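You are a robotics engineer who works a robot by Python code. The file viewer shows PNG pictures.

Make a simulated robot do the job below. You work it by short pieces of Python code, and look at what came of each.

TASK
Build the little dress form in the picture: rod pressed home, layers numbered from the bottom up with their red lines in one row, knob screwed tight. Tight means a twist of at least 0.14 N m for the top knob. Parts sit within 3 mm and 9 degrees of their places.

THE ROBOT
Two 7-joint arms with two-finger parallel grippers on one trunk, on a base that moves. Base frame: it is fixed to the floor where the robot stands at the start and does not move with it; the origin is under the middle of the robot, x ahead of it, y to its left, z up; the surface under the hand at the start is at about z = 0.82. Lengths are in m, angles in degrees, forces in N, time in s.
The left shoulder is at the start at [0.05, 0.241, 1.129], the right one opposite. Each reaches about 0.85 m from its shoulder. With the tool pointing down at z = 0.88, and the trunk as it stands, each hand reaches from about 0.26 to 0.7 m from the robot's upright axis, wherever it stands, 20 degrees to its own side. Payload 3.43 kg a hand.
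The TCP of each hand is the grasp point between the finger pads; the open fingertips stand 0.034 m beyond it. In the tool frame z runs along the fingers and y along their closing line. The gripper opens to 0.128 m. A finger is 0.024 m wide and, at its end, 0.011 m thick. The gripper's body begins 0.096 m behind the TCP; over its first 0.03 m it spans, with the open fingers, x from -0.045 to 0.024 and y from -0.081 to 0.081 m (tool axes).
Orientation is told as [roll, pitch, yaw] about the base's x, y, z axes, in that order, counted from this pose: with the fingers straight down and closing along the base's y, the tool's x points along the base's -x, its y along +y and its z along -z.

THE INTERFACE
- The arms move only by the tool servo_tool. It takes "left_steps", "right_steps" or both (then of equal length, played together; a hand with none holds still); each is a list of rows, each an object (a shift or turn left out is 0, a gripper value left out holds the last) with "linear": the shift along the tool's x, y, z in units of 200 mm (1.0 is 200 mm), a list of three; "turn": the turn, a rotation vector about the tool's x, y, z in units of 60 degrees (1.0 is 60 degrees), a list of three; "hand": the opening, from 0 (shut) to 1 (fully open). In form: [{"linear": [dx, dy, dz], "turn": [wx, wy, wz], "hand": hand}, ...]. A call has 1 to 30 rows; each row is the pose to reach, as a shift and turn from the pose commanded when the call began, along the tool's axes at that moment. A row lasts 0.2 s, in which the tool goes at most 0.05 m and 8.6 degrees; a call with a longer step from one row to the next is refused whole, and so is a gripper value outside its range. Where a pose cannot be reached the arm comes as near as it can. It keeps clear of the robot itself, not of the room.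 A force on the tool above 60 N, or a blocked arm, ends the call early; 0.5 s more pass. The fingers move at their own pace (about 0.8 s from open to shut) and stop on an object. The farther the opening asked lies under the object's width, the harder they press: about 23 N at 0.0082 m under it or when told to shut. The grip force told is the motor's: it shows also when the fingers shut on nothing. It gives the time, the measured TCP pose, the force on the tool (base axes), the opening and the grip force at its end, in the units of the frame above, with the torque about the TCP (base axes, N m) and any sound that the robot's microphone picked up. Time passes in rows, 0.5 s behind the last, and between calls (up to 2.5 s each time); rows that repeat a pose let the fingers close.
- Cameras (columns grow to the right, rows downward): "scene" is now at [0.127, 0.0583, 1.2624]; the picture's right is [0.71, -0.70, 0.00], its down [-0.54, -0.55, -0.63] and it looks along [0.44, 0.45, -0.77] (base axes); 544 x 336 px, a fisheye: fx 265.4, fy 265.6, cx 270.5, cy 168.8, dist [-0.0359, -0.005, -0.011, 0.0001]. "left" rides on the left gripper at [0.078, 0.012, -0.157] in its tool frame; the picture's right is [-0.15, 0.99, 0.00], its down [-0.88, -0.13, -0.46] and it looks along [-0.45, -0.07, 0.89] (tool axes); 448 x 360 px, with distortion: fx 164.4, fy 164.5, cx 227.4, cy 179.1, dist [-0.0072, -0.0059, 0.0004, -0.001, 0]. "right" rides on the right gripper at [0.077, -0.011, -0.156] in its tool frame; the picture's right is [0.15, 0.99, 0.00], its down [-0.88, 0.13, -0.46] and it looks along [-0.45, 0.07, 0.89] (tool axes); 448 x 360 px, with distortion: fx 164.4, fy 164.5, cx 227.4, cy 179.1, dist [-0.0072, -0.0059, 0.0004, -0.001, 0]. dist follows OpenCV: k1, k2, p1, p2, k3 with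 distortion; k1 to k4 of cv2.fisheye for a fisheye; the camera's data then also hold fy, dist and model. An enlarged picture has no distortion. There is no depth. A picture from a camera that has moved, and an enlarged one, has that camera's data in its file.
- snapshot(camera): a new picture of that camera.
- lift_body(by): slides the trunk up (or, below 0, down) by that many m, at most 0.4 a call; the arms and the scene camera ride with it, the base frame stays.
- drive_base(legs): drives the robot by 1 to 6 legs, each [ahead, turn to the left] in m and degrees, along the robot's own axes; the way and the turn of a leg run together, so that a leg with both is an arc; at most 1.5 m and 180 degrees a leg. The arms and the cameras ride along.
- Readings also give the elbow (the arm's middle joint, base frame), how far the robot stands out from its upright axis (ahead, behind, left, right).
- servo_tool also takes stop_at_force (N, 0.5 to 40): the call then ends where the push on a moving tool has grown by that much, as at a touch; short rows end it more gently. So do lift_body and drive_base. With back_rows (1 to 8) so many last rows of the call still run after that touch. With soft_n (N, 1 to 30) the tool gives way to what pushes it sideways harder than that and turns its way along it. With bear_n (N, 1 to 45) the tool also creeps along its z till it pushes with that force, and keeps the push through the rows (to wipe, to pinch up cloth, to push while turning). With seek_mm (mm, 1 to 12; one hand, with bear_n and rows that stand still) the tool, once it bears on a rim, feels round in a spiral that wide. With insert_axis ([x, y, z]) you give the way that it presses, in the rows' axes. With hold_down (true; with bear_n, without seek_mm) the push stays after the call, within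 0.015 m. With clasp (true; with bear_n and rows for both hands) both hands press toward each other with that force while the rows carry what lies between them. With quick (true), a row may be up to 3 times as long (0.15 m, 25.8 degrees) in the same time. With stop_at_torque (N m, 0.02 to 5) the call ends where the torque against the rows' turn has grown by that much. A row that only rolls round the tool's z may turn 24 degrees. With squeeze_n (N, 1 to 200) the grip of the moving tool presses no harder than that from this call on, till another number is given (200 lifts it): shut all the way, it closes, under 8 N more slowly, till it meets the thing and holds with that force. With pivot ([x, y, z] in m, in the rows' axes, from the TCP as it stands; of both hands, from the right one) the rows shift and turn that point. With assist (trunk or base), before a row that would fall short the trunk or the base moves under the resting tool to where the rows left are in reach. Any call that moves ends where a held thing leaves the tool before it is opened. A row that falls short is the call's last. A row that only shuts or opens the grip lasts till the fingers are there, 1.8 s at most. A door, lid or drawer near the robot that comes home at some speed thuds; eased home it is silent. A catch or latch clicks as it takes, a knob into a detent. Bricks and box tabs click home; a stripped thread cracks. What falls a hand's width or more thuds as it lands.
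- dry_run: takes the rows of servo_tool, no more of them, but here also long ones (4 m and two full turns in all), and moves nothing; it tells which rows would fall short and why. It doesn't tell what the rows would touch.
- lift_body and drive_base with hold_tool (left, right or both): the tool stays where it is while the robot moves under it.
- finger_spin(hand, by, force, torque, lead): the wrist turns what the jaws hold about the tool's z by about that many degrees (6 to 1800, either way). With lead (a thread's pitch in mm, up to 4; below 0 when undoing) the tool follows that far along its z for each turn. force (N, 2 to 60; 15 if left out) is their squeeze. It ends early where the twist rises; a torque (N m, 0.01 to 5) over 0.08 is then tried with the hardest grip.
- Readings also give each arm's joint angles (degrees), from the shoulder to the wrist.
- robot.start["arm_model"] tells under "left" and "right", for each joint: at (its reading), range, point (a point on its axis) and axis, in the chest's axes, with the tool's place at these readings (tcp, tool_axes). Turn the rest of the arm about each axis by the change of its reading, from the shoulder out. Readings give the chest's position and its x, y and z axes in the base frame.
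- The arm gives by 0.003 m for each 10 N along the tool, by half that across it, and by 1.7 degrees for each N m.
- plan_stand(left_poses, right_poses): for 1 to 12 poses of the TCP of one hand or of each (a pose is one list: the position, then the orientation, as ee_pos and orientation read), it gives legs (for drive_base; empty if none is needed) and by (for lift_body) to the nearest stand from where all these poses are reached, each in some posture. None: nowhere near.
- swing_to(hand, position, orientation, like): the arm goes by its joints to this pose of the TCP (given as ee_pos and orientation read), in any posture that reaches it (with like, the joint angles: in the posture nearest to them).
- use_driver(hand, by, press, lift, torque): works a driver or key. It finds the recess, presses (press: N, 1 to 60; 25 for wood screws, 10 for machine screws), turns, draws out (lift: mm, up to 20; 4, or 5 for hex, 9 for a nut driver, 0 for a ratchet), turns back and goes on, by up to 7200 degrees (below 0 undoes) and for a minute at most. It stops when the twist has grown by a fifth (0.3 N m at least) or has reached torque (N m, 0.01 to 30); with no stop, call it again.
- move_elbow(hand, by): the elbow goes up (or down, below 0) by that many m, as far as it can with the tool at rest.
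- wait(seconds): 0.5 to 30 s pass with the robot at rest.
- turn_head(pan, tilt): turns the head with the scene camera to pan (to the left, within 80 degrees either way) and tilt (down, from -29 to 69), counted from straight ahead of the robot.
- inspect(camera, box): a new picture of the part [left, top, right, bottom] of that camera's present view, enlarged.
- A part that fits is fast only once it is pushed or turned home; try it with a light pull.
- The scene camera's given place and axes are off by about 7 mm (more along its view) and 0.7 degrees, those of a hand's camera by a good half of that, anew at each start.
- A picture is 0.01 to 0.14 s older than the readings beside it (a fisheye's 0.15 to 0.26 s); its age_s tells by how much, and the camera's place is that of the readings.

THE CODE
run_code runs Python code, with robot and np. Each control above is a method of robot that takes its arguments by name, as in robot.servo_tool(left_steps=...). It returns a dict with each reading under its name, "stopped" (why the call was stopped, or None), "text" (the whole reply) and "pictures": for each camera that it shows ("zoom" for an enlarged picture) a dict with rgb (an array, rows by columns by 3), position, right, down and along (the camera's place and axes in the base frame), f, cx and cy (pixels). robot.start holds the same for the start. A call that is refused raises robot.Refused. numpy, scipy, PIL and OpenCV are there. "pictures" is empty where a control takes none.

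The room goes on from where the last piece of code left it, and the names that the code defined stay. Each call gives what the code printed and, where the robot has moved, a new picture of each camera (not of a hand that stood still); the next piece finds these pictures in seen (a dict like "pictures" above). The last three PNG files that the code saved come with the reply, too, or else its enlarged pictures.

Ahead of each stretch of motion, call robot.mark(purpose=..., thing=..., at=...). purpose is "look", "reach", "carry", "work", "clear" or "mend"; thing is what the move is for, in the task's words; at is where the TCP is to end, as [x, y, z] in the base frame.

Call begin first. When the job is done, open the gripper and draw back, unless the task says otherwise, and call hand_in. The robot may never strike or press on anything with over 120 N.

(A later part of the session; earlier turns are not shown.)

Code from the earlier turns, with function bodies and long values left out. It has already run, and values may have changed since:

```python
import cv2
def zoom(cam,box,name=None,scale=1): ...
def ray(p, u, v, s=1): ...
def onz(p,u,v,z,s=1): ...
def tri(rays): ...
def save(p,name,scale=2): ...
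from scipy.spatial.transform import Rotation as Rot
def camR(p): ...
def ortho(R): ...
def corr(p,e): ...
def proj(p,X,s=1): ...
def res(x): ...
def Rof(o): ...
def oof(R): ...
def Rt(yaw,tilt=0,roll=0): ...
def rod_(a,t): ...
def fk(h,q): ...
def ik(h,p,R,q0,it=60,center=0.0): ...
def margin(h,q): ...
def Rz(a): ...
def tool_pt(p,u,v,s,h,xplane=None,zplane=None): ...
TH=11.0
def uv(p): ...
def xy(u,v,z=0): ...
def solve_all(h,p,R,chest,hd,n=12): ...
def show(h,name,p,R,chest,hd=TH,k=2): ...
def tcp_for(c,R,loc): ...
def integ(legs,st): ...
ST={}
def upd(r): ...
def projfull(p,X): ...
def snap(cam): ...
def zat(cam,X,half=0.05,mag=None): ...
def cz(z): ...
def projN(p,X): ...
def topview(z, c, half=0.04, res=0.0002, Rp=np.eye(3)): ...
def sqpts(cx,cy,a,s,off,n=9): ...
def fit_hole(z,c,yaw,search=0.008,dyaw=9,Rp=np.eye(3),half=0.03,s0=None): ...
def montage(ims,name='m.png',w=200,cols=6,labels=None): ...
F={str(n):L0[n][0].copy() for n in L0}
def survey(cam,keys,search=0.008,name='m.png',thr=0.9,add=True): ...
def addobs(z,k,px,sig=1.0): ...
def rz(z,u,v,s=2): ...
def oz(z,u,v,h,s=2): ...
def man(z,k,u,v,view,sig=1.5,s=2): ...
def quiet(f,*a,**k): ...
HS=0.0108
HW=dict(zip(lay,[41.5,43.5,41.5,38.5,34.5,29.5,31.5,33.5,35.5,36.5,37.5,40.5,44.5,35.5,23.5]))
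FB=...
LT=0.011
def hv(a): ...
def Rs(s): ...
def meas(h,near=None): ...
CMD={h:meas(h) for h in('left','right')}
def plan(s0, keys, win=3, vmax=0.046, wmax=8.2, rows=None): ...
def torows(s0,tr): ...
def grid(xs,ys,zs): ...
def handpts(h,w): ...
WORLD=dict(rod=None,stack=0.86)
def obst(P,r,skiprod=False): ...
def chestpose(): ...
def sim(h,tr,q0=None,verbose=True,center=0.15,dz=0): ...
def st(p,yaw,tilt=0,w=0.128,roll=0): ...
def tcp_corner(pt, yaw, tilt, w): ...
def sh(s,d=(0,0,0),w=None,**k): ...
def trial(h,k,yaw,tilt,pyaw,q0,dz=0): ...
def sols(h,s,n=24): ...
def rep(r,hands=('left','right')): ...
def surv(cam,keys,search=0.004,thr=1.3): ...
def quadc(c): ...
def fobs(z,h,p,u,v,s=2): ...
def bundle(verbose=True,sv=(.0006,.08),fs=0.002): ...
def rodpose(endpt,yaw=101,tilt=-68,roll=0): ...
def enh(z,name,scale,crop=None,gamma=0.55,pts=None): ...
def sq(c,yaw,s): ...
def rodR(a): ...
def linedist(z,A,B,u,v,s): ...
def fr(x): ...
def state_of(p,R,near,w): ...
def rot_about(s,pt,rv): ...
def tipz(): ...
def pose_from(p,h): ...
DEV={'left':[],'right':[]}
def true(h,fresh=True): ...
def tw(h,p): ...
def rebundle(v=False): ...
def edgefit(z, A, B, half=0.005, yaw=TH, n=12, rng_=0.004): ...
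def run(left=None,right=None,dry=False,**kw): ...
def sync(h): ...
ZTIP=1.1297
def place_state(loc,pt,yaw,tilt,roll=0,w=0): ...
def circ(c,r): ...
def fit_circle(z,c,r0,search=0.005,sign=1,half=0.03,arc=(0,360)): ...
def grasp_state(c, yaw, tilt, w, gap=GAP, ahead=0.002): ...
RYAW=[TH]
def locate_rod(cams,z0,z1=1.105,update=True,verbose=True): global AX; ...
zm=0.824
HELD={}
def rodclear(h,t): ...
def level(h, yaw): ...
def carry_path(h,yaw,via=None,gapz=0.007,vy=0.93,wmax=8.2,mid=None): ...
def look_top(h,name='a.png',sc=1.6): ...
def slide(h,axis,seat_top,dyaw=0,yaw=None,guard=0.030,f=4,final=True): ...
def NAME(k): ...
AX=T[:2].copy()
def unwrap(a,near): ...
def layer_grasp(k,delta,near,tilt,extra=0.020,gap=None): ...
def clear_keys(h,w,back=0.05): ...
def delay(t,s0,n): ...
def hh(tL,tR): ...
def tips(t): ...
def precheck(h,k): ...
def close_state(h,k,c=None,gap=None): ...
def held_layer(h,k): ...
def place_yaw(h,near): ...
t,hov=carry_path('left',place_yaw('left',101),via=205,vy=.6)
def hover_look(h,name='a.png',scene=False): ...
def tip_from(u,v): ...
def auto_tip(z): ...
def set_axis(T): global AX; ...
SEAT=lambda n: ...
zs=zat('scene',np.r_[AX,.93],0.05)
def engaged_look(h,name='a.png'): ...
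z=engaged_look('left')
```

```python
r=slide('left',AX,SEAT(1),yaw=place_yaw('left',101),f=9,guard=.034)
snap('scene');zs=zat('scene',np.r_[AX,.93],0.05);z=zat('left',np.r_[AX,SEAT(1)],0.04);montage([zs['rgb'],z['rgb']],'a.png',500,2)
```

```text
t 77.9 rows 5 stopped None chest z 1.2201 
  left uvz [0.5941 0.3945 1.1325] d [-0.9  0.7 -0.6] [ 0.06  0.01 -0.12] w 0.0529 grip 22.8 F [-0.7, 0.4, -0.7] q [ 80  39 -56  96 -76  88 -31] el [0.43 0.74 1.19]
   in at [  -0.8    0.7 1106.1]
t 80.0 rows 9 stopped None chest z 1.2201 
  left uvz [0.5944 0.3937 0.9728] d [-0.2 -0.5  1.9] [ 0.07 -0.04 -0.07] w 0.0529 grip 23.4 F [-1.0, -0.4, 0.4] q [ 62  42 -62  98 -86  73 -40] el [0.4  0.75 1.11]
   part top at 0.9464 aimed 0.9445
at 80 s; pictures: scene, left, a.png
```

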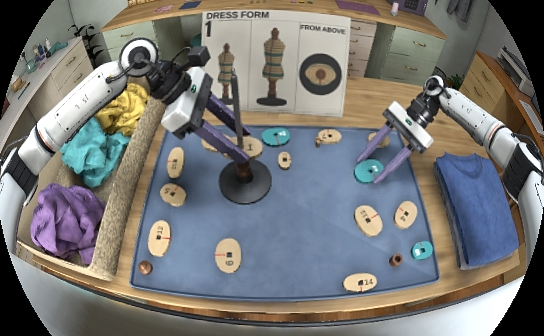

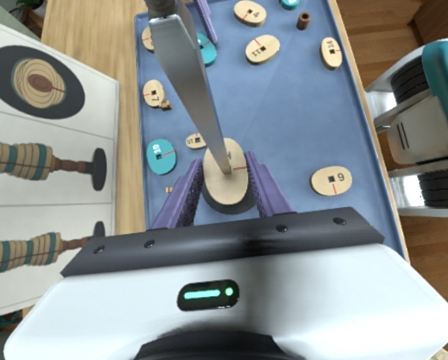

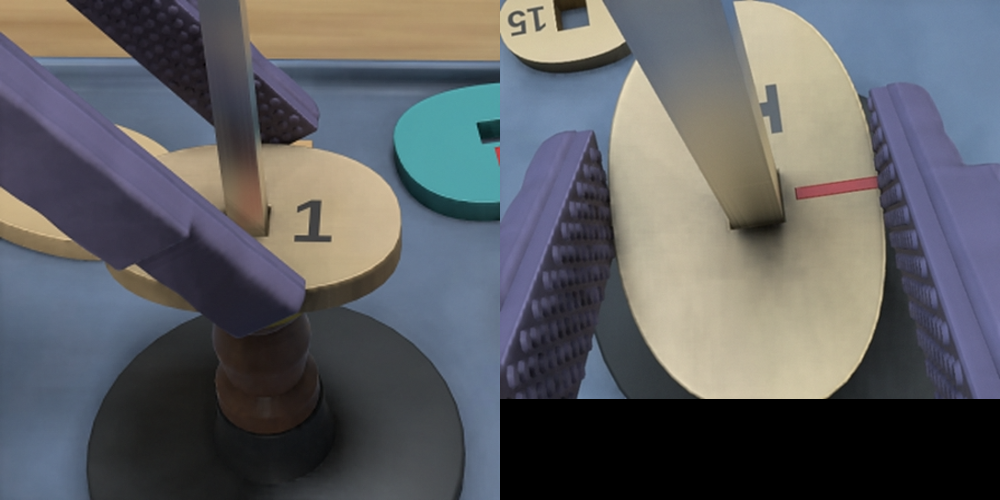

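```python
GR={'3':('left',-90,83,-22),'4':('right',-90,-213,-22),'5':('left',90,256,-22),'6':('right',-90,-248,-22),'7':('right',-90,-251,-20),'8':('right',-90,-249,0),
'9':('left',90,15,0),'10':('right',-90,-68,0),'11':('right',90,-142,0),'12':('left',90,191,0),'13':('left',90,17,0),'14':('left',90,101,0),'15':('right',90,-167,0)}
snap('scene');ims=[];lab=[]
for k,(h,dl,near,tl) in GR.items():
    g=layer_grasp(k,dl,near,tl,extra=.016);z=zat('scene',F[k],0.085);c=np.r_[F[k][:2],zm+.002];im=topview(z,c,.07,.0005,Rz(TH));n=im.shape[0]//2;R=Rs(g)
    for sg_ in(1,-1):
        P=np.array([g[:3]+R@[x,sg_*(g[6]/2+y),.034] for x,y in[(-.012,0),(.012,0),(.012,.011),(-.012,.011)]]);U=(P-c)@Rz(TH)
        cv2.polylines(im,[np.round(np.stack([n-U[:,1]/.0005,n-U[:,0]/.0005],1)).astype(np.int32)],True,(0,255,0),1)
    ims.append(im);lab.append(k)
montage(ims,'a.png',240,5,lab)
```

```text
at 80 s; pictures: a.png
```

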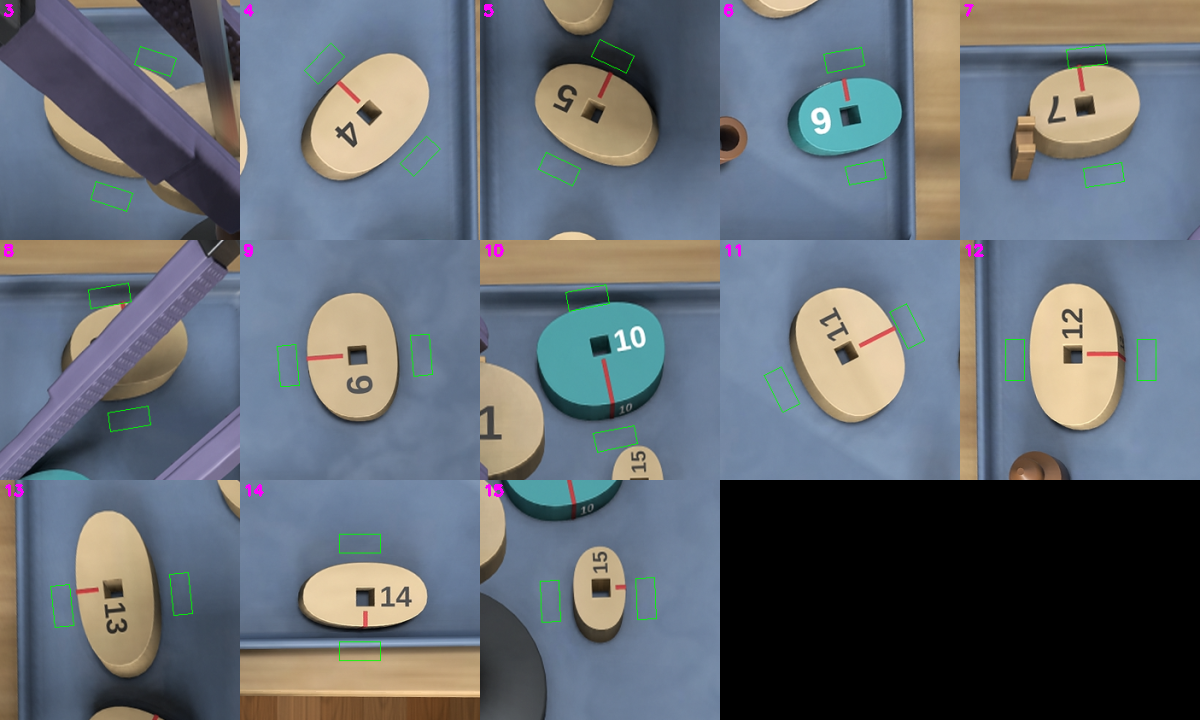

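```python
def fingstack(h,t,rad=.044):
    out=[]
    for s in t:
        P=handpts(h,max(s[6],.01))[0][1]@Rs(s).T+s[:3];hd=np.linalg.norm(P[:,:2]-AX,axis=1)
        out.append(np.hypot(np.maximum(hd-rad,0),np.maximum(P[:,2]-WORLD['stack'],0)).min())
    return np.round(np.array(out)*1e3).astype(int)
WORLD['stack']=SEAT(1)
g3=layer_grasp('3',-90,83,-22);s=CMD['left']
tL=plan(s,clear_keys('left',.076,.055)+[(sh(g3,[0,0,.085]),.035),(sh(g3,[0,0,.035]),.035),(g3,.013)]);tL[:,6]=np.maximum(tL[:,6],.076)
tR,hov=carry_path('right',place_yaw('right',-79));tR=delay(tR,CMD['right'],1)
sim('left',tL);sim('right',tR);print(fingstack('left',tL),rodclear('right',tR),hh(tL,tR));run(left=tL,right=tR,dry=True)
```

```text
left n=16 err=0.0 margin=(np.float64(34.0), 6, 9) q=[ 75  23 -86  45 -76  77 -88] el=[0.46 0.66 1.14] [('fing-rod', 24, 6), ('cam-rod', 24, 0), ('body-card', 36, 15)]
 right n=18 err=0.0 margin=(np.float64(27.0), 6, 2) q=[104  21 -83  83 -62  71 -28] el=[ 0.44 -0.02  1.29] [('fing-rod', 8, 17), ('body-card', 108, 0), ('body-rod', 134, 17)]
[ 0  0  0  1 13 23 22 19 19 40 52 55 55 55 55 55] [256 256 256 248 233 209 183 157 131 106  80  54  26  21  18  13   9   7] [277 276 273 267 257 242 224 215 222 195 162 144 136 127 115 106 100  99]
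dry: every row is in reach
at 80 s; pictures: scene
```

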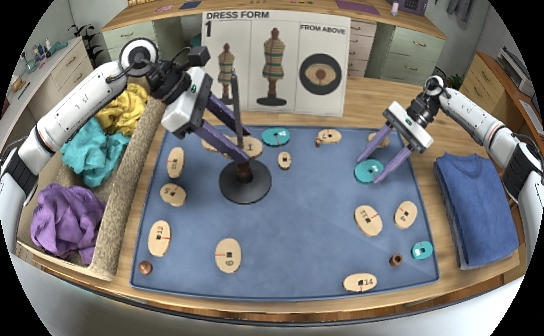

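```python
robot.mark(purpose='clear',thing='layer 1',at=list(map(float,tL[5,:3])))
robot.mark(purpose='carry',thing='layer 2',at=list(map(float,hov[:3])))
r=run(left=tL,right=tR);z=hover_look('right');T=auto_tip(z);h3,c3=precheck('left','3')
```

```text
t 84.4 rows 18 stopped None chest z 1.2221 
  left uvz [0.7069 0.4673 0.8595] d [ 0.8 -1.4 -2.5] [-0.19 -0.25 -0.15] w 0.0759 grip 0.1 F [0.0, -0.2, -0.3] q [ 68  21 -69  44 -90  83 -88] el [0.45 0.65 1.12]
  right uvz [0.5976 0.3696 1.1748] d [ 1.4  0.2 -0.8] [-0.04 -0.27  0.34] w 0.0578 grip 23.6 F [-0.6, 0.5, -0.6] q [104  21 -84  83 -62  70 -28] el [ 0.44 -0.02  1.3 ]
  in hand shift [ 0.09 -0.15] yaw -169.02 vs -169.04 sc 1.48 | hole-axis [ 1.6  0.4 17.3]
  tip blob [206. 236.] [  76   76 4451]
  pre 3 hole d [ 0.5 -0.9] sc 1.5 dyaw 0.8 centre along/across [-1.4  0.5] gap -0.5
at 84 s; pictures: scene, right, left, a.png
```

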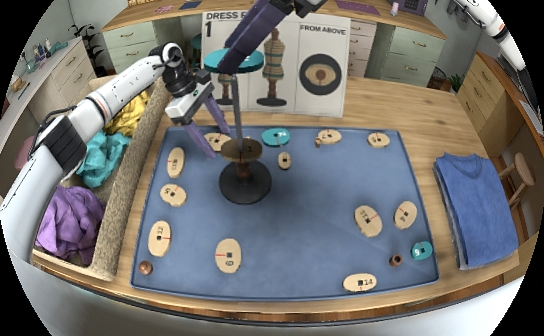

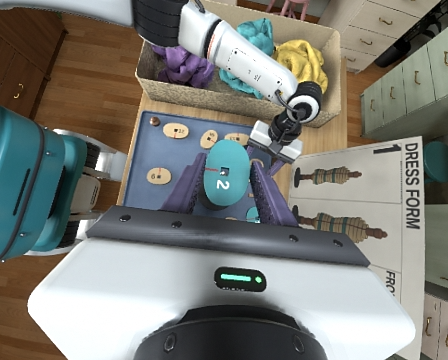

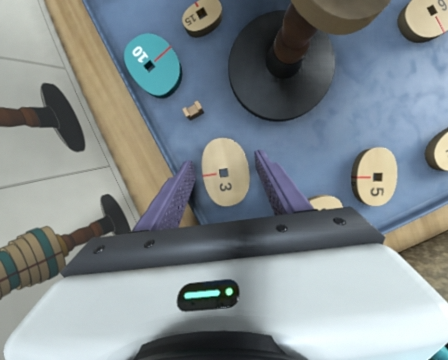

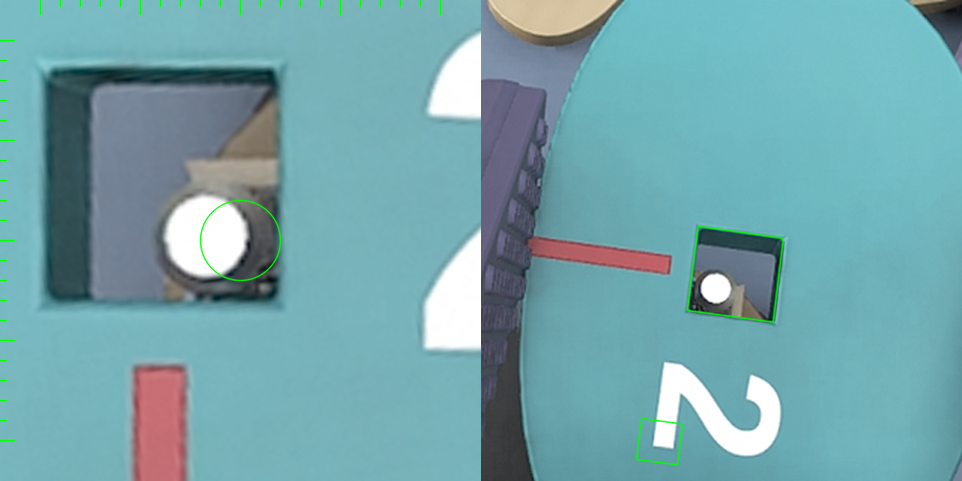

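```python
set_axis(T)
r=slide('right',AX,SEAT(2),yaw=place_yaw('right',-79),f=9,guard=.030)
snap('scene');zs=zat('scene',np.r_[AX,.94],0.05);z=zat('right',np.r_[AX,SEAT(2)],0.04);montage([zs['rgb'],z['rgb']],'a.png',400,2)
```

```text
axis [0.593  0.3831]
t 86.8 rows 10 stopped None chest z 1.2221 
  right uvz [0.5965 0.3717 1.1402] d [0.  0.6 1.7] [ 0.08  0.05 -0.36] w 0.0578 grip 22.9 F [-0.6, 2.4, 0.3] q [101  22 -85  85 -64  67 -29] el [ 0.44 -0.03  1.28]
   in at [  -0.2    0.6 1112.4]
t 88.8 rows 9 stopped None chest z 1.2232 
  right uvz [0.5944 0.369  0.9835] d [-2.1 -2.4  0.2] [-0.03 -0.07  0.23] w 0.0578 grip 22.7 F [-0.8, 4.1, 1.9] q [ 86  23 -94  89 -75  52 -32] el [ 0.45 -0.03  1.2 ]
   part top at 0.9557 aimed 0.9555
at 89 s; pictures: scene, right, a.png
```

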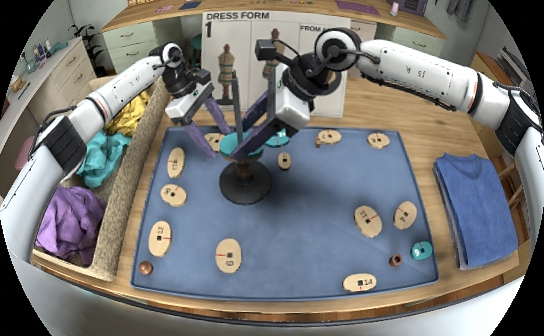

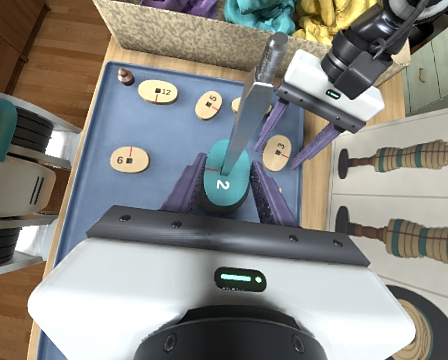

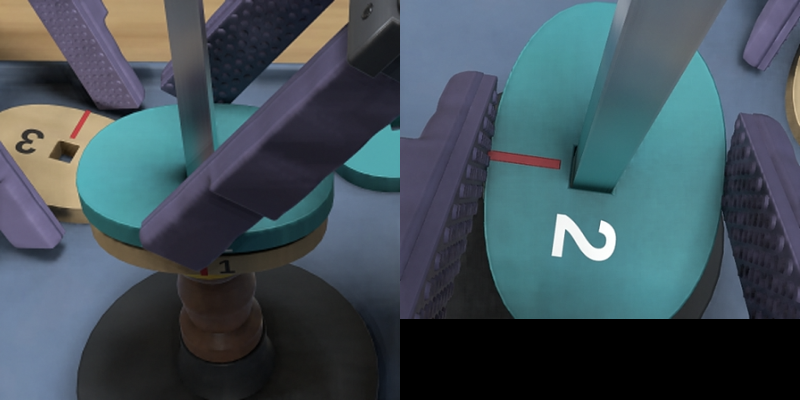

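```python
robot.mark(purpose='clear',thing='layer 2',at=list(map(float,CMD['right'][:3])))
robot.mark(purpose='reach',thing='layer 3',at=list(map(float,g3[:3])))
r=run(left=np.array([close_state('left','3',c3)]*3),right=np.array([sh(CMD['right'],w=.078)]*3))
a=held_layer('left','3');WORLD['stack']=SEAT(2)
def back_keys(h,back=.05):
    s=CMD[h].copy();return [(sh(s,-Rs(s)[:,2]*back),.025)]
def down_keys(g,hi=.045): return [sh(g,[0,0,hi]),(sh(g,[0,0,.0012]),.013)]
g4=layer_grasp('4',-90,-213,-22)
s=CMD['right'];v1=tcp_corner(xy(.58,.20,.965),-120,-28,.074)
tR=plan(s,back_keys('right')+[v1]+down_keys(g4))
tL,hov=carry_path('left',place_yaw('left',281),via=80,vy=.86,mid=[(xy(.685,.50,1.08),160)])
sim('left',tL);sim('right',tR);print(fingstack('right',tR),rodclear('left',tL),hh(tL,tR));run(left=tL,right=tR,dry=True)
snap('scene');zs=zat('scene',np.r_[AX,.94],0.05);save(zs,'a.png',1)
```

```text
t 90.5 rows 3 stopped None chest z 1.2232 
  left uvz [0.7063 0.4658 0.8645] d [-0.6 -1.5  2.5] [0.04 0.12 0.13] w 0.0562 grip 23.5 F [-0.4, -0.2, -0.6] q [ 68  21 -69  44 -90  83 -88] el [0.45 0.65 1.12]
  right uvz [0.5945 0.3692 0.9841] d [0.1 0.2 0.5] [-0.03 -0.08 -0.01] w 0.078 grip 0.0 F [-0.1, 0.1, -0.6] q [ 86  23 -94  89 -75  52 -32] el [ 0.45 -0.03  1.21]
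  held 3 loc [-9.2 -2.5 28.6] delta -89.4 sc 1.5 s 10.91 w 0.0562 vs 56.0
 left n=30 err=0.0 margin=(np.float64(12.0), 6, 26) q=[ 129   -1 -119   67  -55  102  145] el=[0.42 0.53 1.41] [('fing-rod', 9, 29), ('body-card', 38, 0), ('fore-card', 61, 0)]
 right n=25 err=0.0 margin=(np.float64(11.0), 4, 14) q=[  65   63  -93  127 -135   85  113] el=[ 0.3  -0.19  1.16] [('fing-rod', 32, 0), ('cam-rod', 38, 0), ('body-rod', 48, 0)]
[  0   7  20  32  44  51  66  83 101 116 132 149 167 186 204 221 234 246 258 268 273 273 273 273 273] [91 91 92 92 92 93 94 95 96 97 98 98 96 92 85 79 73 66 60 53 47 41 34 23 23 22 18 13  9  7] [ 84  89 103 130 159 180 197 215 235 251 258 269 282 290 289 293 300 300 303 308 316 326 336 337 323 296 272 256 250 249]
dry: left hand would fall short: row 26, 27, 28, 29, 30 (row 26: joint 6, 7 at its end (1 is at the shoulder); short by 0.004 m and 70.0 degrees; another posture of the arm reaches the last pose; with assist the robot looks for a place from which the rows are in reach)
at 91 s; pictures: scene, right, left, a.png
```

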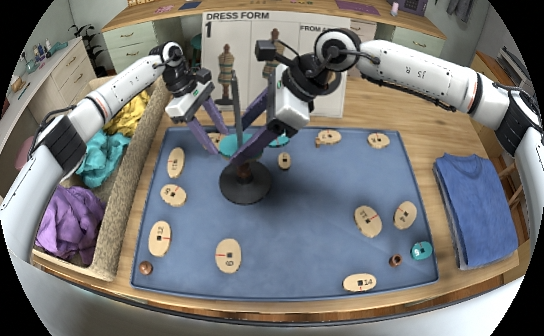

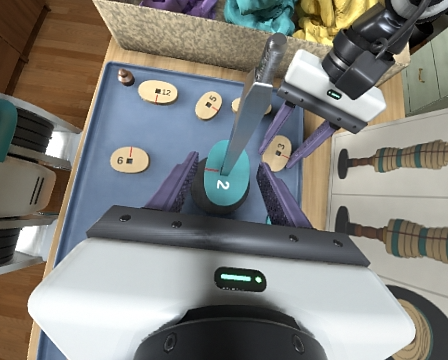

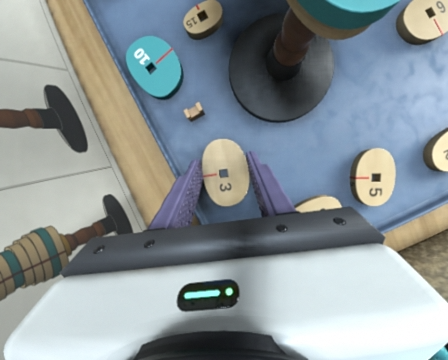

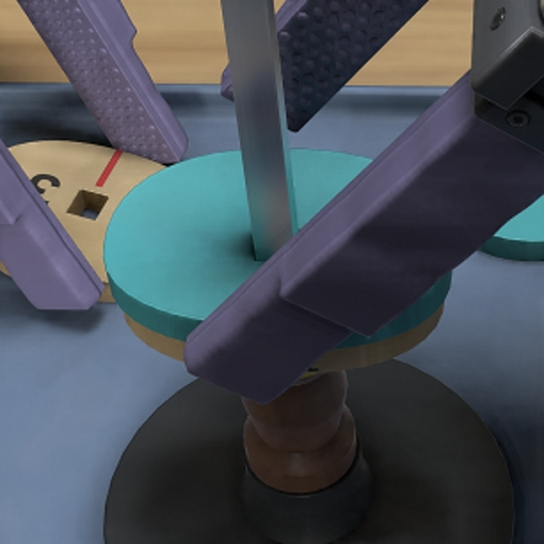

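```python
def torows(s0,tr):
    Rb=Rs(s0);out=[];prev=np.zeros(3)
    for s in tr:
        rv=Rot.from_matrix(Rb.T@Rs(s)).as_rotvec();n=np.linalg.norm(rv)
        if n>1:
            alt=rv*(1-2*np.pi/n)
            if np.linalg.norm(alt-prev)<np.linalg.norm(rv-prev): rv=alt
        prev=rv
        out.append({'linear':[float(a) for a in Rb.T@(s[:3]-s0[:3])/0.2],'turn':[float(a) for a in np.degrees(rv)/60],'hand':float(np.clip(s[6]/0.128,0,1))})
    return out
for h in('left','right'):
    o=CMD[h].copy();sync(h);print(h,np.round(uv((CMD[h]-o)[:3])*1e3,2),np.round((CMD[h]-o)[3:6],2))
print({h:(np.round(np.mean(DEV[h],0),2),np.round(np.std(DEV[h],0),2),len(DEV[h])) for h in DEV})
def dry(left=None,right=None):
    T={h:t for h,t in(('left',left),('right',right)) if t is not None};n=max(len(t) for t in T.values())
    T={h:np.vstack([t,np.repeat(t[-1:],n-len(t),0)]) for h,t in T.items()}
    txt=robot.dry_run(**{h+'_steps':torows(CMD[h],t) for h,t in T.items()})['text'];print('dry:',txt);return txt.startswith('every row')
dry(tL,tR)
```

```text
left [0. 0. 0.] [0. 0. 0.]
right [0. 0. 0.] [0. 0. 0.]
{'left': (array([ 0.85, -0.2 , -0.71,  0.01,  0.04, -0.01]), array([0.52, 0.53, 0.89, 0.09, 0.09, 0.08]), 13), 'right': (array([ 0.08, -0.19, -0.71, -0.03,  0.07, -0.  ]), array([0.63, 0.82, 0.62, 0.1 , 0.06, 0.06]), 12)}
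dry: every row is in reach
at 91 s; pictures: scene
```

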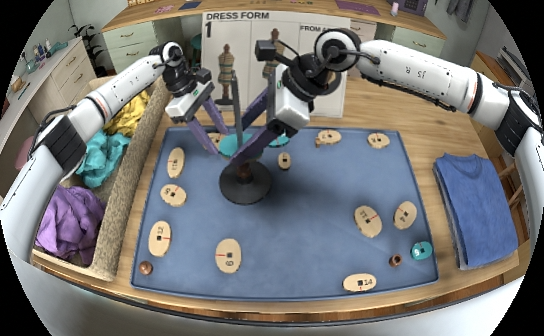

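```python
robot.mark(purpose='carry',thing='layer 3',at=list(map(float,hov[:3])))
r=run(left=tL,right=tR);z=hover_look('left');T=auto_tip(z);h4,c4=precheck('right','4')
```

```text
t 96.7 rows 30 stopped None chest z 1.2207 
  left uvz [0.5957 0.3829 1.1775] d [ 0.2  2.  -0.1] [-0.22  0.1   0.13] w 0.0562 grip 22.9 F [-0.1, -0.4, -0.3] q [ 129    0 -118   67  -56  103  145] el [0.42 0.54 1.41]
  right uvz [0.4979 0.0057 0.8639] d [1.1 0.8 0.7] [0.43 0.2  0.44] w 0.0709 grip 0.1 F [0.2, 0.5, 0.5] q [  83   61 -113  126 -131   79  118] el [ 0.32 -0.19  1.19]
  in hand shift [-0.37 -0.24] yaw 190.15 vs 190.78 sc 1.34 | hole-axis [ 0.3  2.  17.8]
  tip blob [247. 256.] [  74   75 4304]
  pre 4 hole d [-0.8  0.3] sc 1.5 dyaw -0.0 centre along/across [-1.1  1.4] gap 3.9
at 97 s; pictures: scene, right, left, a.png
```

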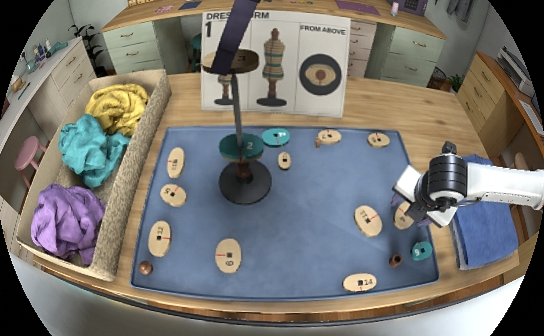

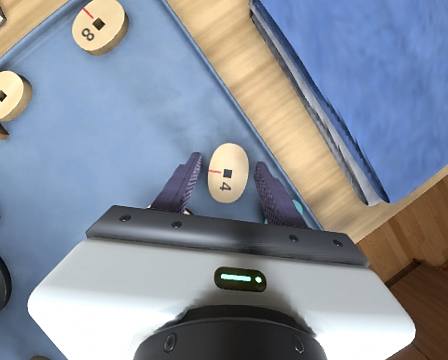

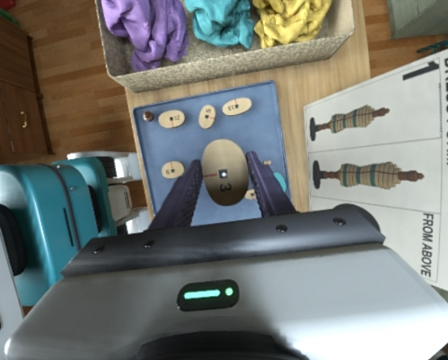

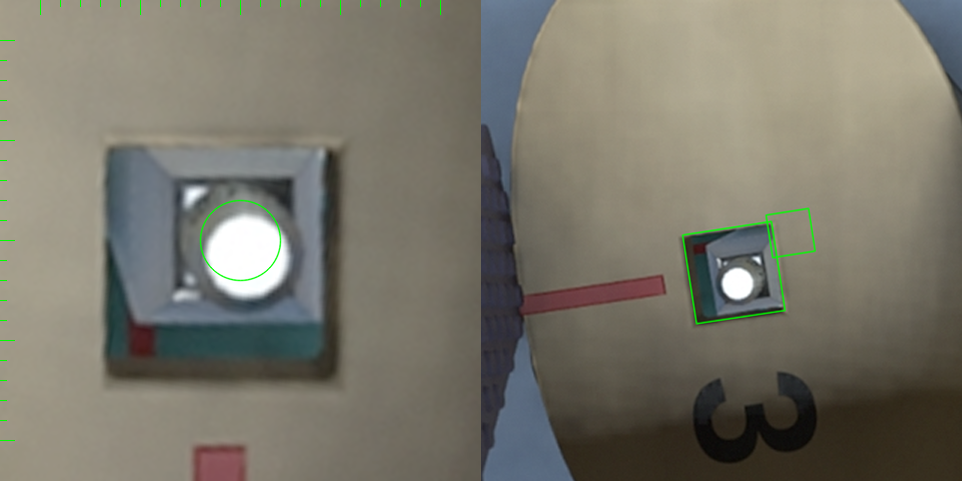

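```python
def outline(k,z,n=2.35):
    fr,bk=np.array(FB[k])/1e3;a=np.linspace(0,2*np.pi,72,endpoint=False);c,s_=np.cos(a),np.sin(a)
    x=np.sign(c)*np.abs(c)**(2/n)*np.where(c>0,fr,bk);y=np.sign(s_)*np.abs(s_)**(2/n)*HW[k]/1e3
    return np.r_[AX,z]+np.outer(x,hv(RYAW[0]+180))+np.outer(y,hv(RYAW[0]+270))
def stack_view(n,name='b.png',cam='scene'):
    snap(cam);zs=zat(cam,np.r_[AX,SEAT(n)-.01],0.05);fr=FB[str(n)][0]/1e3
    # front view rectified on the plane through the top layer's front edge
    Rp=np.array([[0,0,1],hv(TH+90),hv(TH+180)]).T
    im=topview(zs,np.r_[AX,SEAT(n)]+hv(TH+180)*fr,.03,.0001,Rp);m=im.shape[0]//2
    for i in range(-25,26): cv2.line(im,(m-60,m+10*i),(m-(35 if i%11==0 else 52),m+10*i),(0,255,0),1)
    montage([im[100:500,100:500],zs['rgb']],name,400,2)
stack_view(2)
set_axis(T)
def slide(h,axis,seat_top,yaw,guard=0.030,f=9,soft=2):
    H=HELD[h];s0=sync(h);P=s0[:3]+Rs(s0)@H['loc'];y,tl,ro=level(h,yaw)
    def at(z): return place_state(H['loc'],np.r_[axis[:2],z],y,tl,ro)
    z0=P[2];zend=max(ZTIP+H['th']-guard,seat_top)
    zs=[z0-.0015,z0-.004]+list(np.linspace(z0-.004,zend,int(np.ceil((z0-.004-zend)/.0045))+1)[1:])
    robot.mark(purpose='carry',thing=NAME(H['k']),at=list(map(float,at(seat_top)[:3])))
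    r=run(**{h:np.array([at(z) for z in zs])},stop_at_force=f)
    if r['stopped']: return r
    s1=CMD[h].copy();P1=s1[:3]+Rs(s1)@H['loc'];print('   in at',np.round(uv(P1-np.r_[axis[:2],0])*1e3,1))
    if P1[2]-seat_top>.0025:
        seat=sh(s1,[0,0,seat_top-P1[2]])
        keys=[(sh(seat,[0,0,.008]),.028),(seat,.006)] if P1[2]-seat_top>.02 else [(seat,.008)]
        r=run(**{h:plan(s1,keys,win=2)},**({'soft_n':soft} if soft else {}))
    s1=CMD[h];print('   part top at',np.round(uv(s1[:3]+Rs(s1)@H['loc']),4),'aimed',round(seat_top,4))
    return r
r=slide('left',AX,SEAT(3)-.001,place_yaw('left',281))
```

```text
axis [0.5922 0.3827]
t 99.1 rows 10 stopped None chest z 1.2208 
  left uvz [0.5951 0.381  1.1403] d [ 0.4  0.5 -0.4] [0.35 0.04 0.18] w 0.0562 grip 23.1 F [-0.8, 0.5, 0.0] q [ 126    0 -119   71  -58   99  148] el [0.43 0.54 1.4 ]
   in at [   0.5    0.5 1110.3]
t 101.3 rows 9 stopped None chest z 1.2208 
  left uvz [0.5934 0.3799 0.9958] d [-1.7 -1.1  0.4] [0.07 0.16 0.06] w 0.0562 grip 22.8 F [-0.3, -0.6, -0.2] q [ 114   -1 -126   78  -65   84  157] el [0.46 0.53 1.34]
   part top at [0.591  0.382  0.9658] aimed 0.9655
at 101 s; pictures: scene, left, b.png
```

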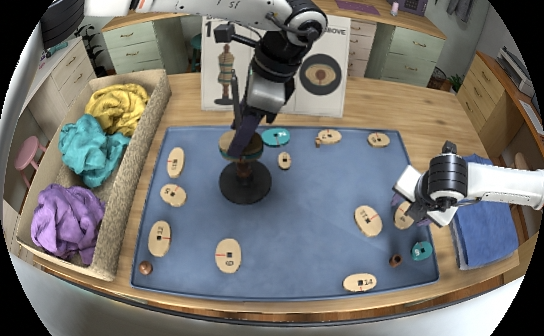

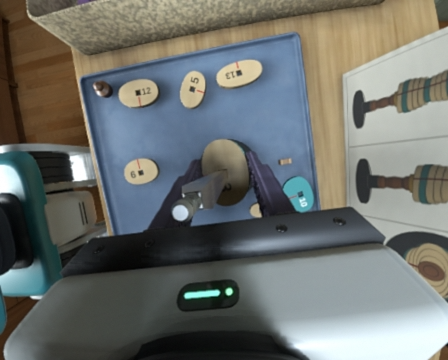

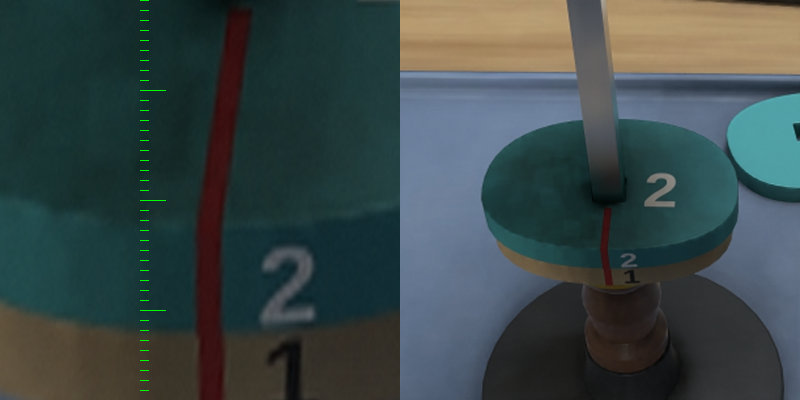

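```python
SEAT=lambda n:0.9318+n*LT
WORLD['stack']=SEAT(3)
snap('scene');s=CMD['left'];z=zat('scene',s[:3]+Rs(s)@[0,0,-.11],0.10)
def boxl(s,x,y,zs): 
    R=Rs(s);return [np.array([s[:3]+R@[a,b,c] for a,b in[(x[0],y[0]),(x[0],y[1]),(x[1],y[1]),(x[1],y[0])]]) for c in zs]
enh(z,'a.png',1.5,pts=boxl(s,(-.045,.024),(-.081,.081),(-.096,-.126)),gamma=.8)
s=CMD['right'];z=zat('scene',s[:3]+Rs(s)@[0,0,-.11],0.12);enh(z,'b.png',1.2,pts=boxl(s,(-.045,.024),(-.081,.081),(-.096,-.126)),gamma=.8)
def stackpts(n):
    return np.vstack([outline(str(i),SEAT(i)-d) for i in range(1,n+1) for d in(0,.011)])
def body_stack(s,n):
    P=(stackpts(n)-s[:3])@Rs(s);d=np.linalg.norm(np.maximum(np.maximum(np.array([-.045,-.081,-.14])-P,P-[.024,.081,-.096]),0),axis=1);i=d.argmin();return round(d[i]*1e3,1),np.round(P[i],3)
for tl in(-22,-19):
    g5=layer_grasp('5',90,256,tl);print(tl,[body_stack(sh(g5,[0,0,dz]),4) for dz in(0,.02,.04)])
```

```text
-22 [(np.float64(8.2), array([-0.05 ,  0.087, -0.131])), (np.float64(13.2), array([-0.054,  0.09 , -0.123])), (np.float64(19.0), array([-0.06 ,  0.092, -0.104]))]
-19 [(np.float64(14.5), array([-0.056,  0.091, -0.128])), (np.float64(19.6), array([-0.061,  0.092, -0.12 ])), (np.float64(25.1), array([-0.066,  0.094, -0.101]))]
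at 101 s; pictures: a.png, b.png
```

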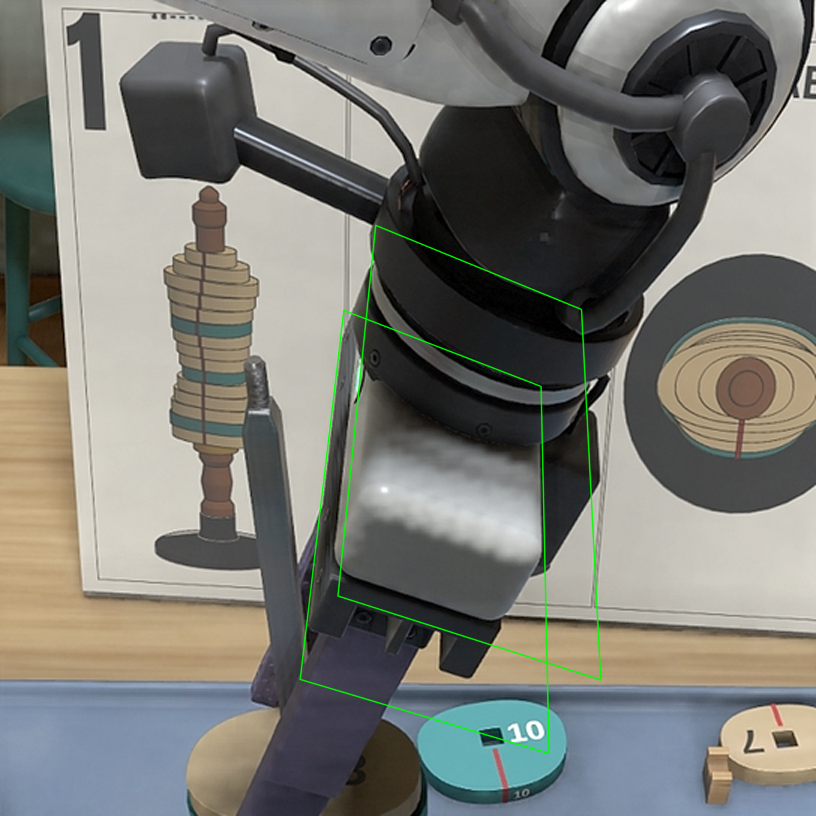

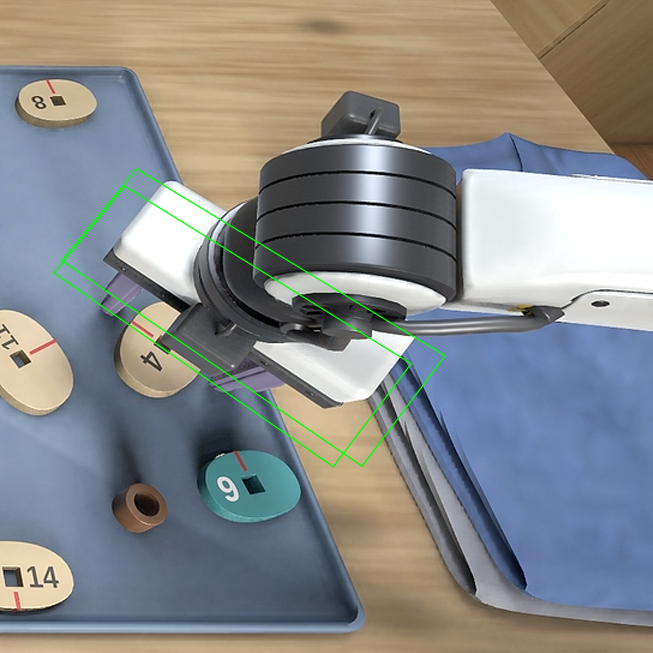

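```python
BODY=np.vstack([grid(np.linspace(-.025,.025,5),np.linspace(-.074,.074,17),[-.096,-.115,-.138]),grid([-.045,-.035],[-.025,0,.025],[-.096,-.115,-.138])])
def swap(opn,w,cls,k,c,gap=None):
    robot.mark(purpose='clear',thing=NAME(HELD[opn]['k']),at=list(map(float,CMD[opn][:3])))
    robot.mark(purpose='reach',thing=NAME(k),at=list(map(float,CMD[cls][:3])))
    return run(**{opn:np.array([sh(CMD[opn],w=w)]*3),cls:np.array([close_state(cls,k,c,gap)]*3)})
r=swap('left',.074,'right','4',c4);a=held_layer('right','4')
g5=layer_grasp('5',90,256,-20);s=CMD['left']
k1=sh(s,-Rs(s)[:,2]*.085);k2=tcp_corner(xy(.495,.365,1.045),272,-20,g5[6]);k3=tcp_corner(xy(.485,.48,1.0),262,-20,g5[6])
tL=plan(s,[(k1,.03),k2,k3,sh(g5,xy(-.008,0,.06)),(sh(g5,[0,0,.0012]),.015)],vmax=.04)
tR,hov=carry_path('right',place_yaw('right',-79),vy=.9)
sim('left',tL);sim('right',tR);print(fingstack('left',tL),rodclear('right',tR),hh(tL,tR));dry(tL,tR)
```

```text
t 102.4 rows 3 stopped None chest z 1.2207 
  left uvz [0.5934 0.3799 0.9957] d [-0.  -0.  -0.1] [-0.  0. -0.] w 0.0737 grip 0.0 F [-1.0, 0.0, 0.6] q [ 114   -1 -126   78  -65   84  157] el [0.46 0.53 1.34]
  right uvz [0.4973 0.0037 0.8609] d [ 0.4 -1.  -1.1] [ 0.02 -0.06  0.22] w 0.0507 grip 23.0 F [0.5, -0.1, 0.2] q [  83   61 -113  126 -131   79  118] el [ 0.32 -0.19  1.19]
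  held 4 loc [-7.9 -0.8 25.5] delta -90.1 sc 1.5 s 10.82 w 0.0507 vs 51.0
 left n=19 err=0.0 margin=(np.float64(13.0), 7, 5) q=[  78   42 -101  112 -119   91  141] el=[0.42 0.75 1.16] [('fing-rod', 4, 4), ('body-rod', 11, 0), ('wrist-rod', 14, 0)]
 right n=23 err=0.0 margin=(np.float64(10.0), 4, 5) q=[111  10 -89  74 -62  80 -26] el=[0.45 0.04 1.33] [('fing-rod', 5, 22), ('body-rod', 133, 22), ('wrist-rod', 153, 22)]
[ 0 13 36 59 73 77 73 65 59 60 66 66 67 66 62 60 60 59 59] [346 345 339 326 306 285 264 243 222 201 180 159 138 117  96  75  55  31  21  19  13   9   7] [201 198 189 175 158 137 129 134 150 156 153 152 153 159 145 125 113 102  87  70  58  53  52]
dry: every row is in reach
at 102 s; pictures: scene, right, left, 473_zoom.png
```

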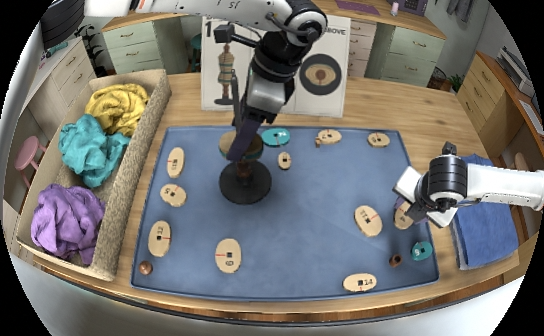

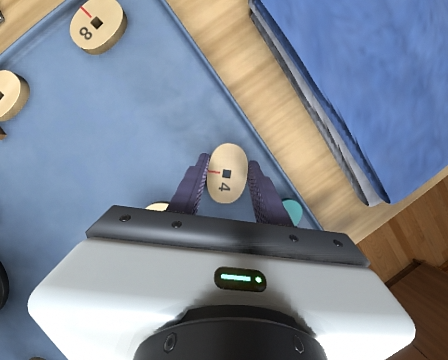

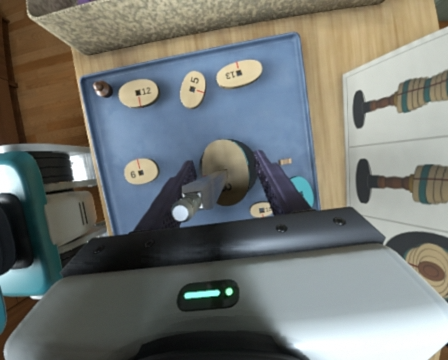

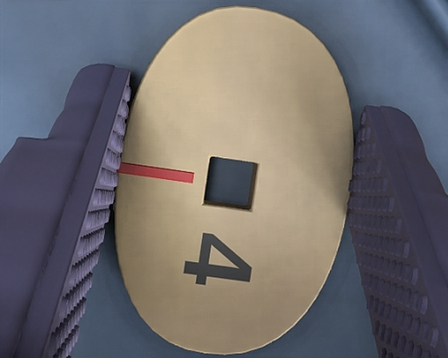

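```python
s=CMD['left']
k1=sh(s,-Rs(s)[:,2]*.07+xy(0,-.025));k2=tcp_corner(xy(.50,.325,1.04),272,-20,g5[6]);k3=tcp_corner(xy(.475,.45,1.02),262,-20,g5[6])
tL=plan(s,[(k1,.028),k2,k3,sh(g5,xy(-.012,0,.06)),(sh(g5,[0,0,.0012]),.015)],vmax=.042)
sim('left',tL);print(fingstack('left',tL),hh(tL,tR))
td=np.array([sh(hov,[0,0,-d]) for d in np.linspace(0,.17,8)]);print(hh(tL[-1:],td));sim('right',td);ok=dry(tL,tR)
```

```text
left n=20 err=0.0 margin=(np.float64(12.0), 7, 6) q=[  78   42 -101  112 -119   91  141] el=[0.42 0.75 1.16] [('body-rod', 12, 0), ('wrist-rod', 14, 0), ('fing-rod', 27, 4)]
[ 0  9 27 47 61 70 72 70 65 60 57 59 63 66 66 62 60 60 59 59] [200 194 179 159 137 110  96 101 118 133 134 132 134 144 146 126 111 100  86  70  58  53  52]
[52 40 34 35 39 45 50 50]
 right n=8 err=0.0 margin=(np.float64(33.0), 6, 0) q=[ 92  13 -92  84 -80  68 -22] el=[0.46 0.02 1.23] [('fing-rod', 0, 1), ('body-rod', 9, 6), ('wrist-rod', 13, 7)]
dry: every row is in reach
at 102 s; pictures: scene
```

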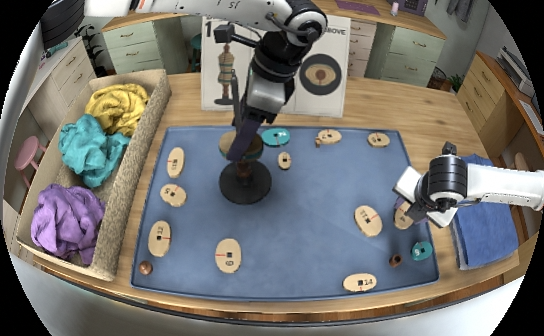

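```python
robot.mark(purpose='carry',thing='layer 4',at=list(map(float,hov[:3])))
r=run(left=tL,right=tR);z=hover_look('right');T=auto_tip(z);h5,c5=precheck('left','5')
```

```text
t 107.3 rows 23 stopped None chest z 1.2262 
  left uvz [0.5449 0.5486 0.8637] d [0.1 1.4 0.4] [-0.47  0.12 -0.54] w 0.0656 grip 0.1 F [-0.3, -0.5, -0.3] q [  96   36 -125  111 -109   76  147] el [0.44 0.72 1.24]
  right uvz [0.5909 0.3804 1.176 ] d [-1.8 -0.1  1.7] [ 0.08 -0.18  0.53] w 0.0507 grip 22.8 F [0.3, -0.6, -1.2] q [106  11 -81  76 -70  84 -23] el [0.45 0.03 1.31]
  in hand shift [-0.21 -0.04] yaw -169.18 vs -168.92 sc 1.49 | hole-axis [-1.6 -0.  19.7]
  tip blob [231. 246.] [  76   78 4633]
  pre 5 hole d [-0.8 -0.4] sc 1.5 dyaw 0.7 centre along/across [-0.1  0.2] gap 3.6
at 107 s; pictures: scene, right, left, a.png
```

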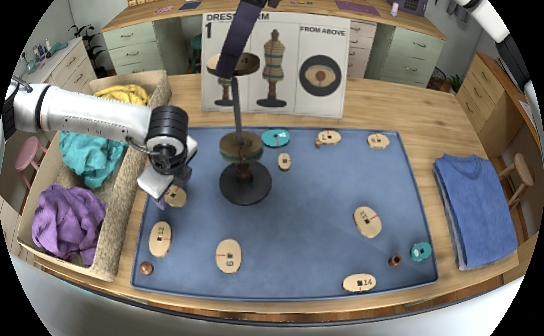

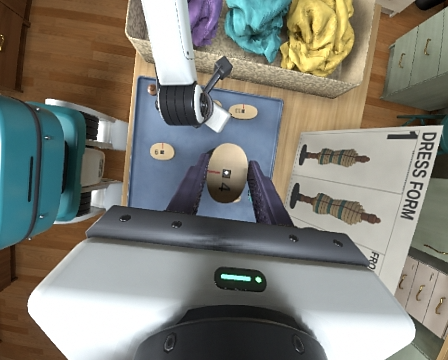

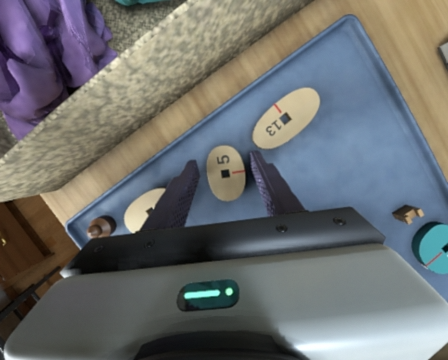

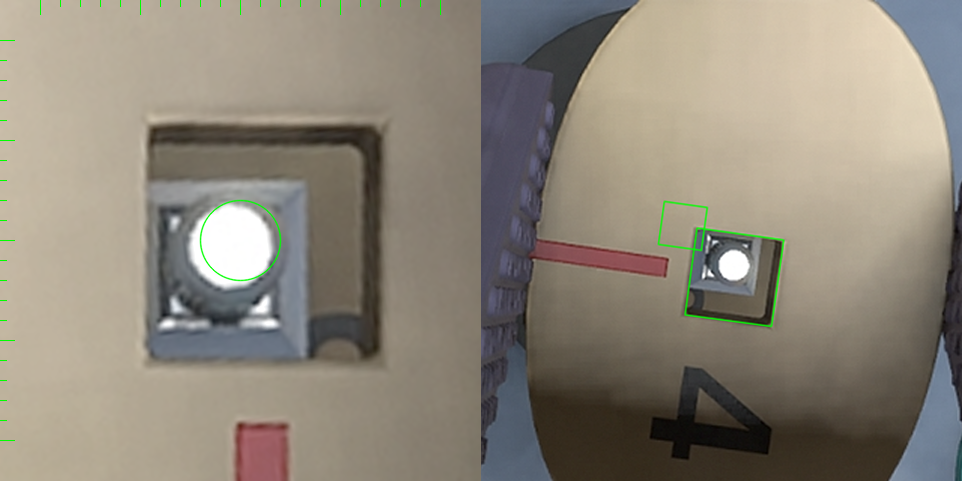

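```python
set_axis(T);r=slide('right',AX,SEAT(4),place_yaw('right',-79))
if not r['stopped']:
    r=swap('right',.070,'left','5',c5);a=held_layer('left','5');WORLD['stack']=SEAT(4)
    g6=layer_grasp('6',-90,-248,-16);s=CMD['right'];v1=tcp_corner(xy(.575,.22,1.0),-115,-18,g6[6]);v2=tcp_corner(xy(.46,.03,.90),-215,-14,g6[6])
    tR=plan(s,back_keys('right',.06)+[v1,v2]+down_keys(g6,.04))
    tL,hov=carry_path('left',place_yaw('left',101),via=110,vy=.9)
    sim('left',tL);sim('right',tR);print(fingstack('right',tR),rodclear('left',tL),hh(tL,tR));dry(tL,tR)
    stack_view(4,'a.png')
```

```text
axis [0.5919 0.3832]
t 109.7 rows 10 stopped None chest z 1.2262 
  right uvz [0.5923 0.3798 1.1361] d [-0.1 -1.2 -1.2] [ 0.02 -0.28 -0.03] w 0.0507 grip 22.5 F [-0.4, 1.7, 0.3] q [102  12 -83  79 -72  81 -23] el [0.46 0.03 1.29]
   in at [  -0.2   -1.1 1109.5]
t 111.6 rows 8 stopped None chest z 1.2262 
  right uvz [0.593  0.3812 1.0046] d [0.7 1.4 2.3] [-0.04  0.29  0.1 ] w 0.0507 grip 23.5 F [-1.1, 2.8, 1.0] q [ 90  14 -90  84 -82  69 -22] el [0.46 0.02 1.22]
   part top at [0.5925 0.3834 0.9781] aimed 0.9758
t 112.7 rows 3 stopped None chest z 1.2262 
  left uvz [0.5454 0.5486 0.8623] d [ 0.5 -0.   0.3] [0.15 0.01 0.26] w 0.0461 grip 23.1 F [0.6, 0.6, 0.8] q [  96   36 -125  111 -110   76  147] el [0.44 0.72 1.24]
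  right uvz [0.5921 0.3783 1.0043] d [-0.9 -2.9 -0.4] [ 0.1  -0.03  0.13] w 0.0697 grip 0.1 F [-0.9, 0.0, 0.1] q [ 90  14 -90  84 -82  69 -22] el [0.46 0.02 1.23]
  held 5 loc [-9.  -0.7 26.4] delta 90.7 sc 1.5 s 10.79 w 0.0461 vs 46.0
 left n=25 err=0.0 margin=(np.float64(19.0), 4, 8) q=[113  33 -91  89 -61  84 -31] el=[0.43 0.71 1.33] [('fing-rod', 7, 24), ('body-stack', 27, 0), ('wrist-stack', 50, 0)]
 right n=30 err=0.0 margin=(np.float64(6.0), 4, 24) q=[  53   72  -83  134 -127   91  143] el=[ 0.24 -0.21  1.16] [('body-rod', 13, 0), ('wrist-rod', 18, 0), ('fing-rod', 29, 0)]
[  0   7  24  38  46  50  60  75  90 104 117 131 147 164 182 199 216 231 245 258 272 286 302 318 332 341 344 344 344 344] [131 131 129 126 120 114 108 102  96  90  84  79  73  67  61  55  49  43  37  26  20  19  13   9   7] [ 58  61  65  71  84 106 131 157 166 176 188 199 211 223 240 259 270 279 290 300 302 294 290 295 303 308 310 311 312 312]
dry: every row is in reach
at 113 s; pictures: scene, right, left, a.png
```

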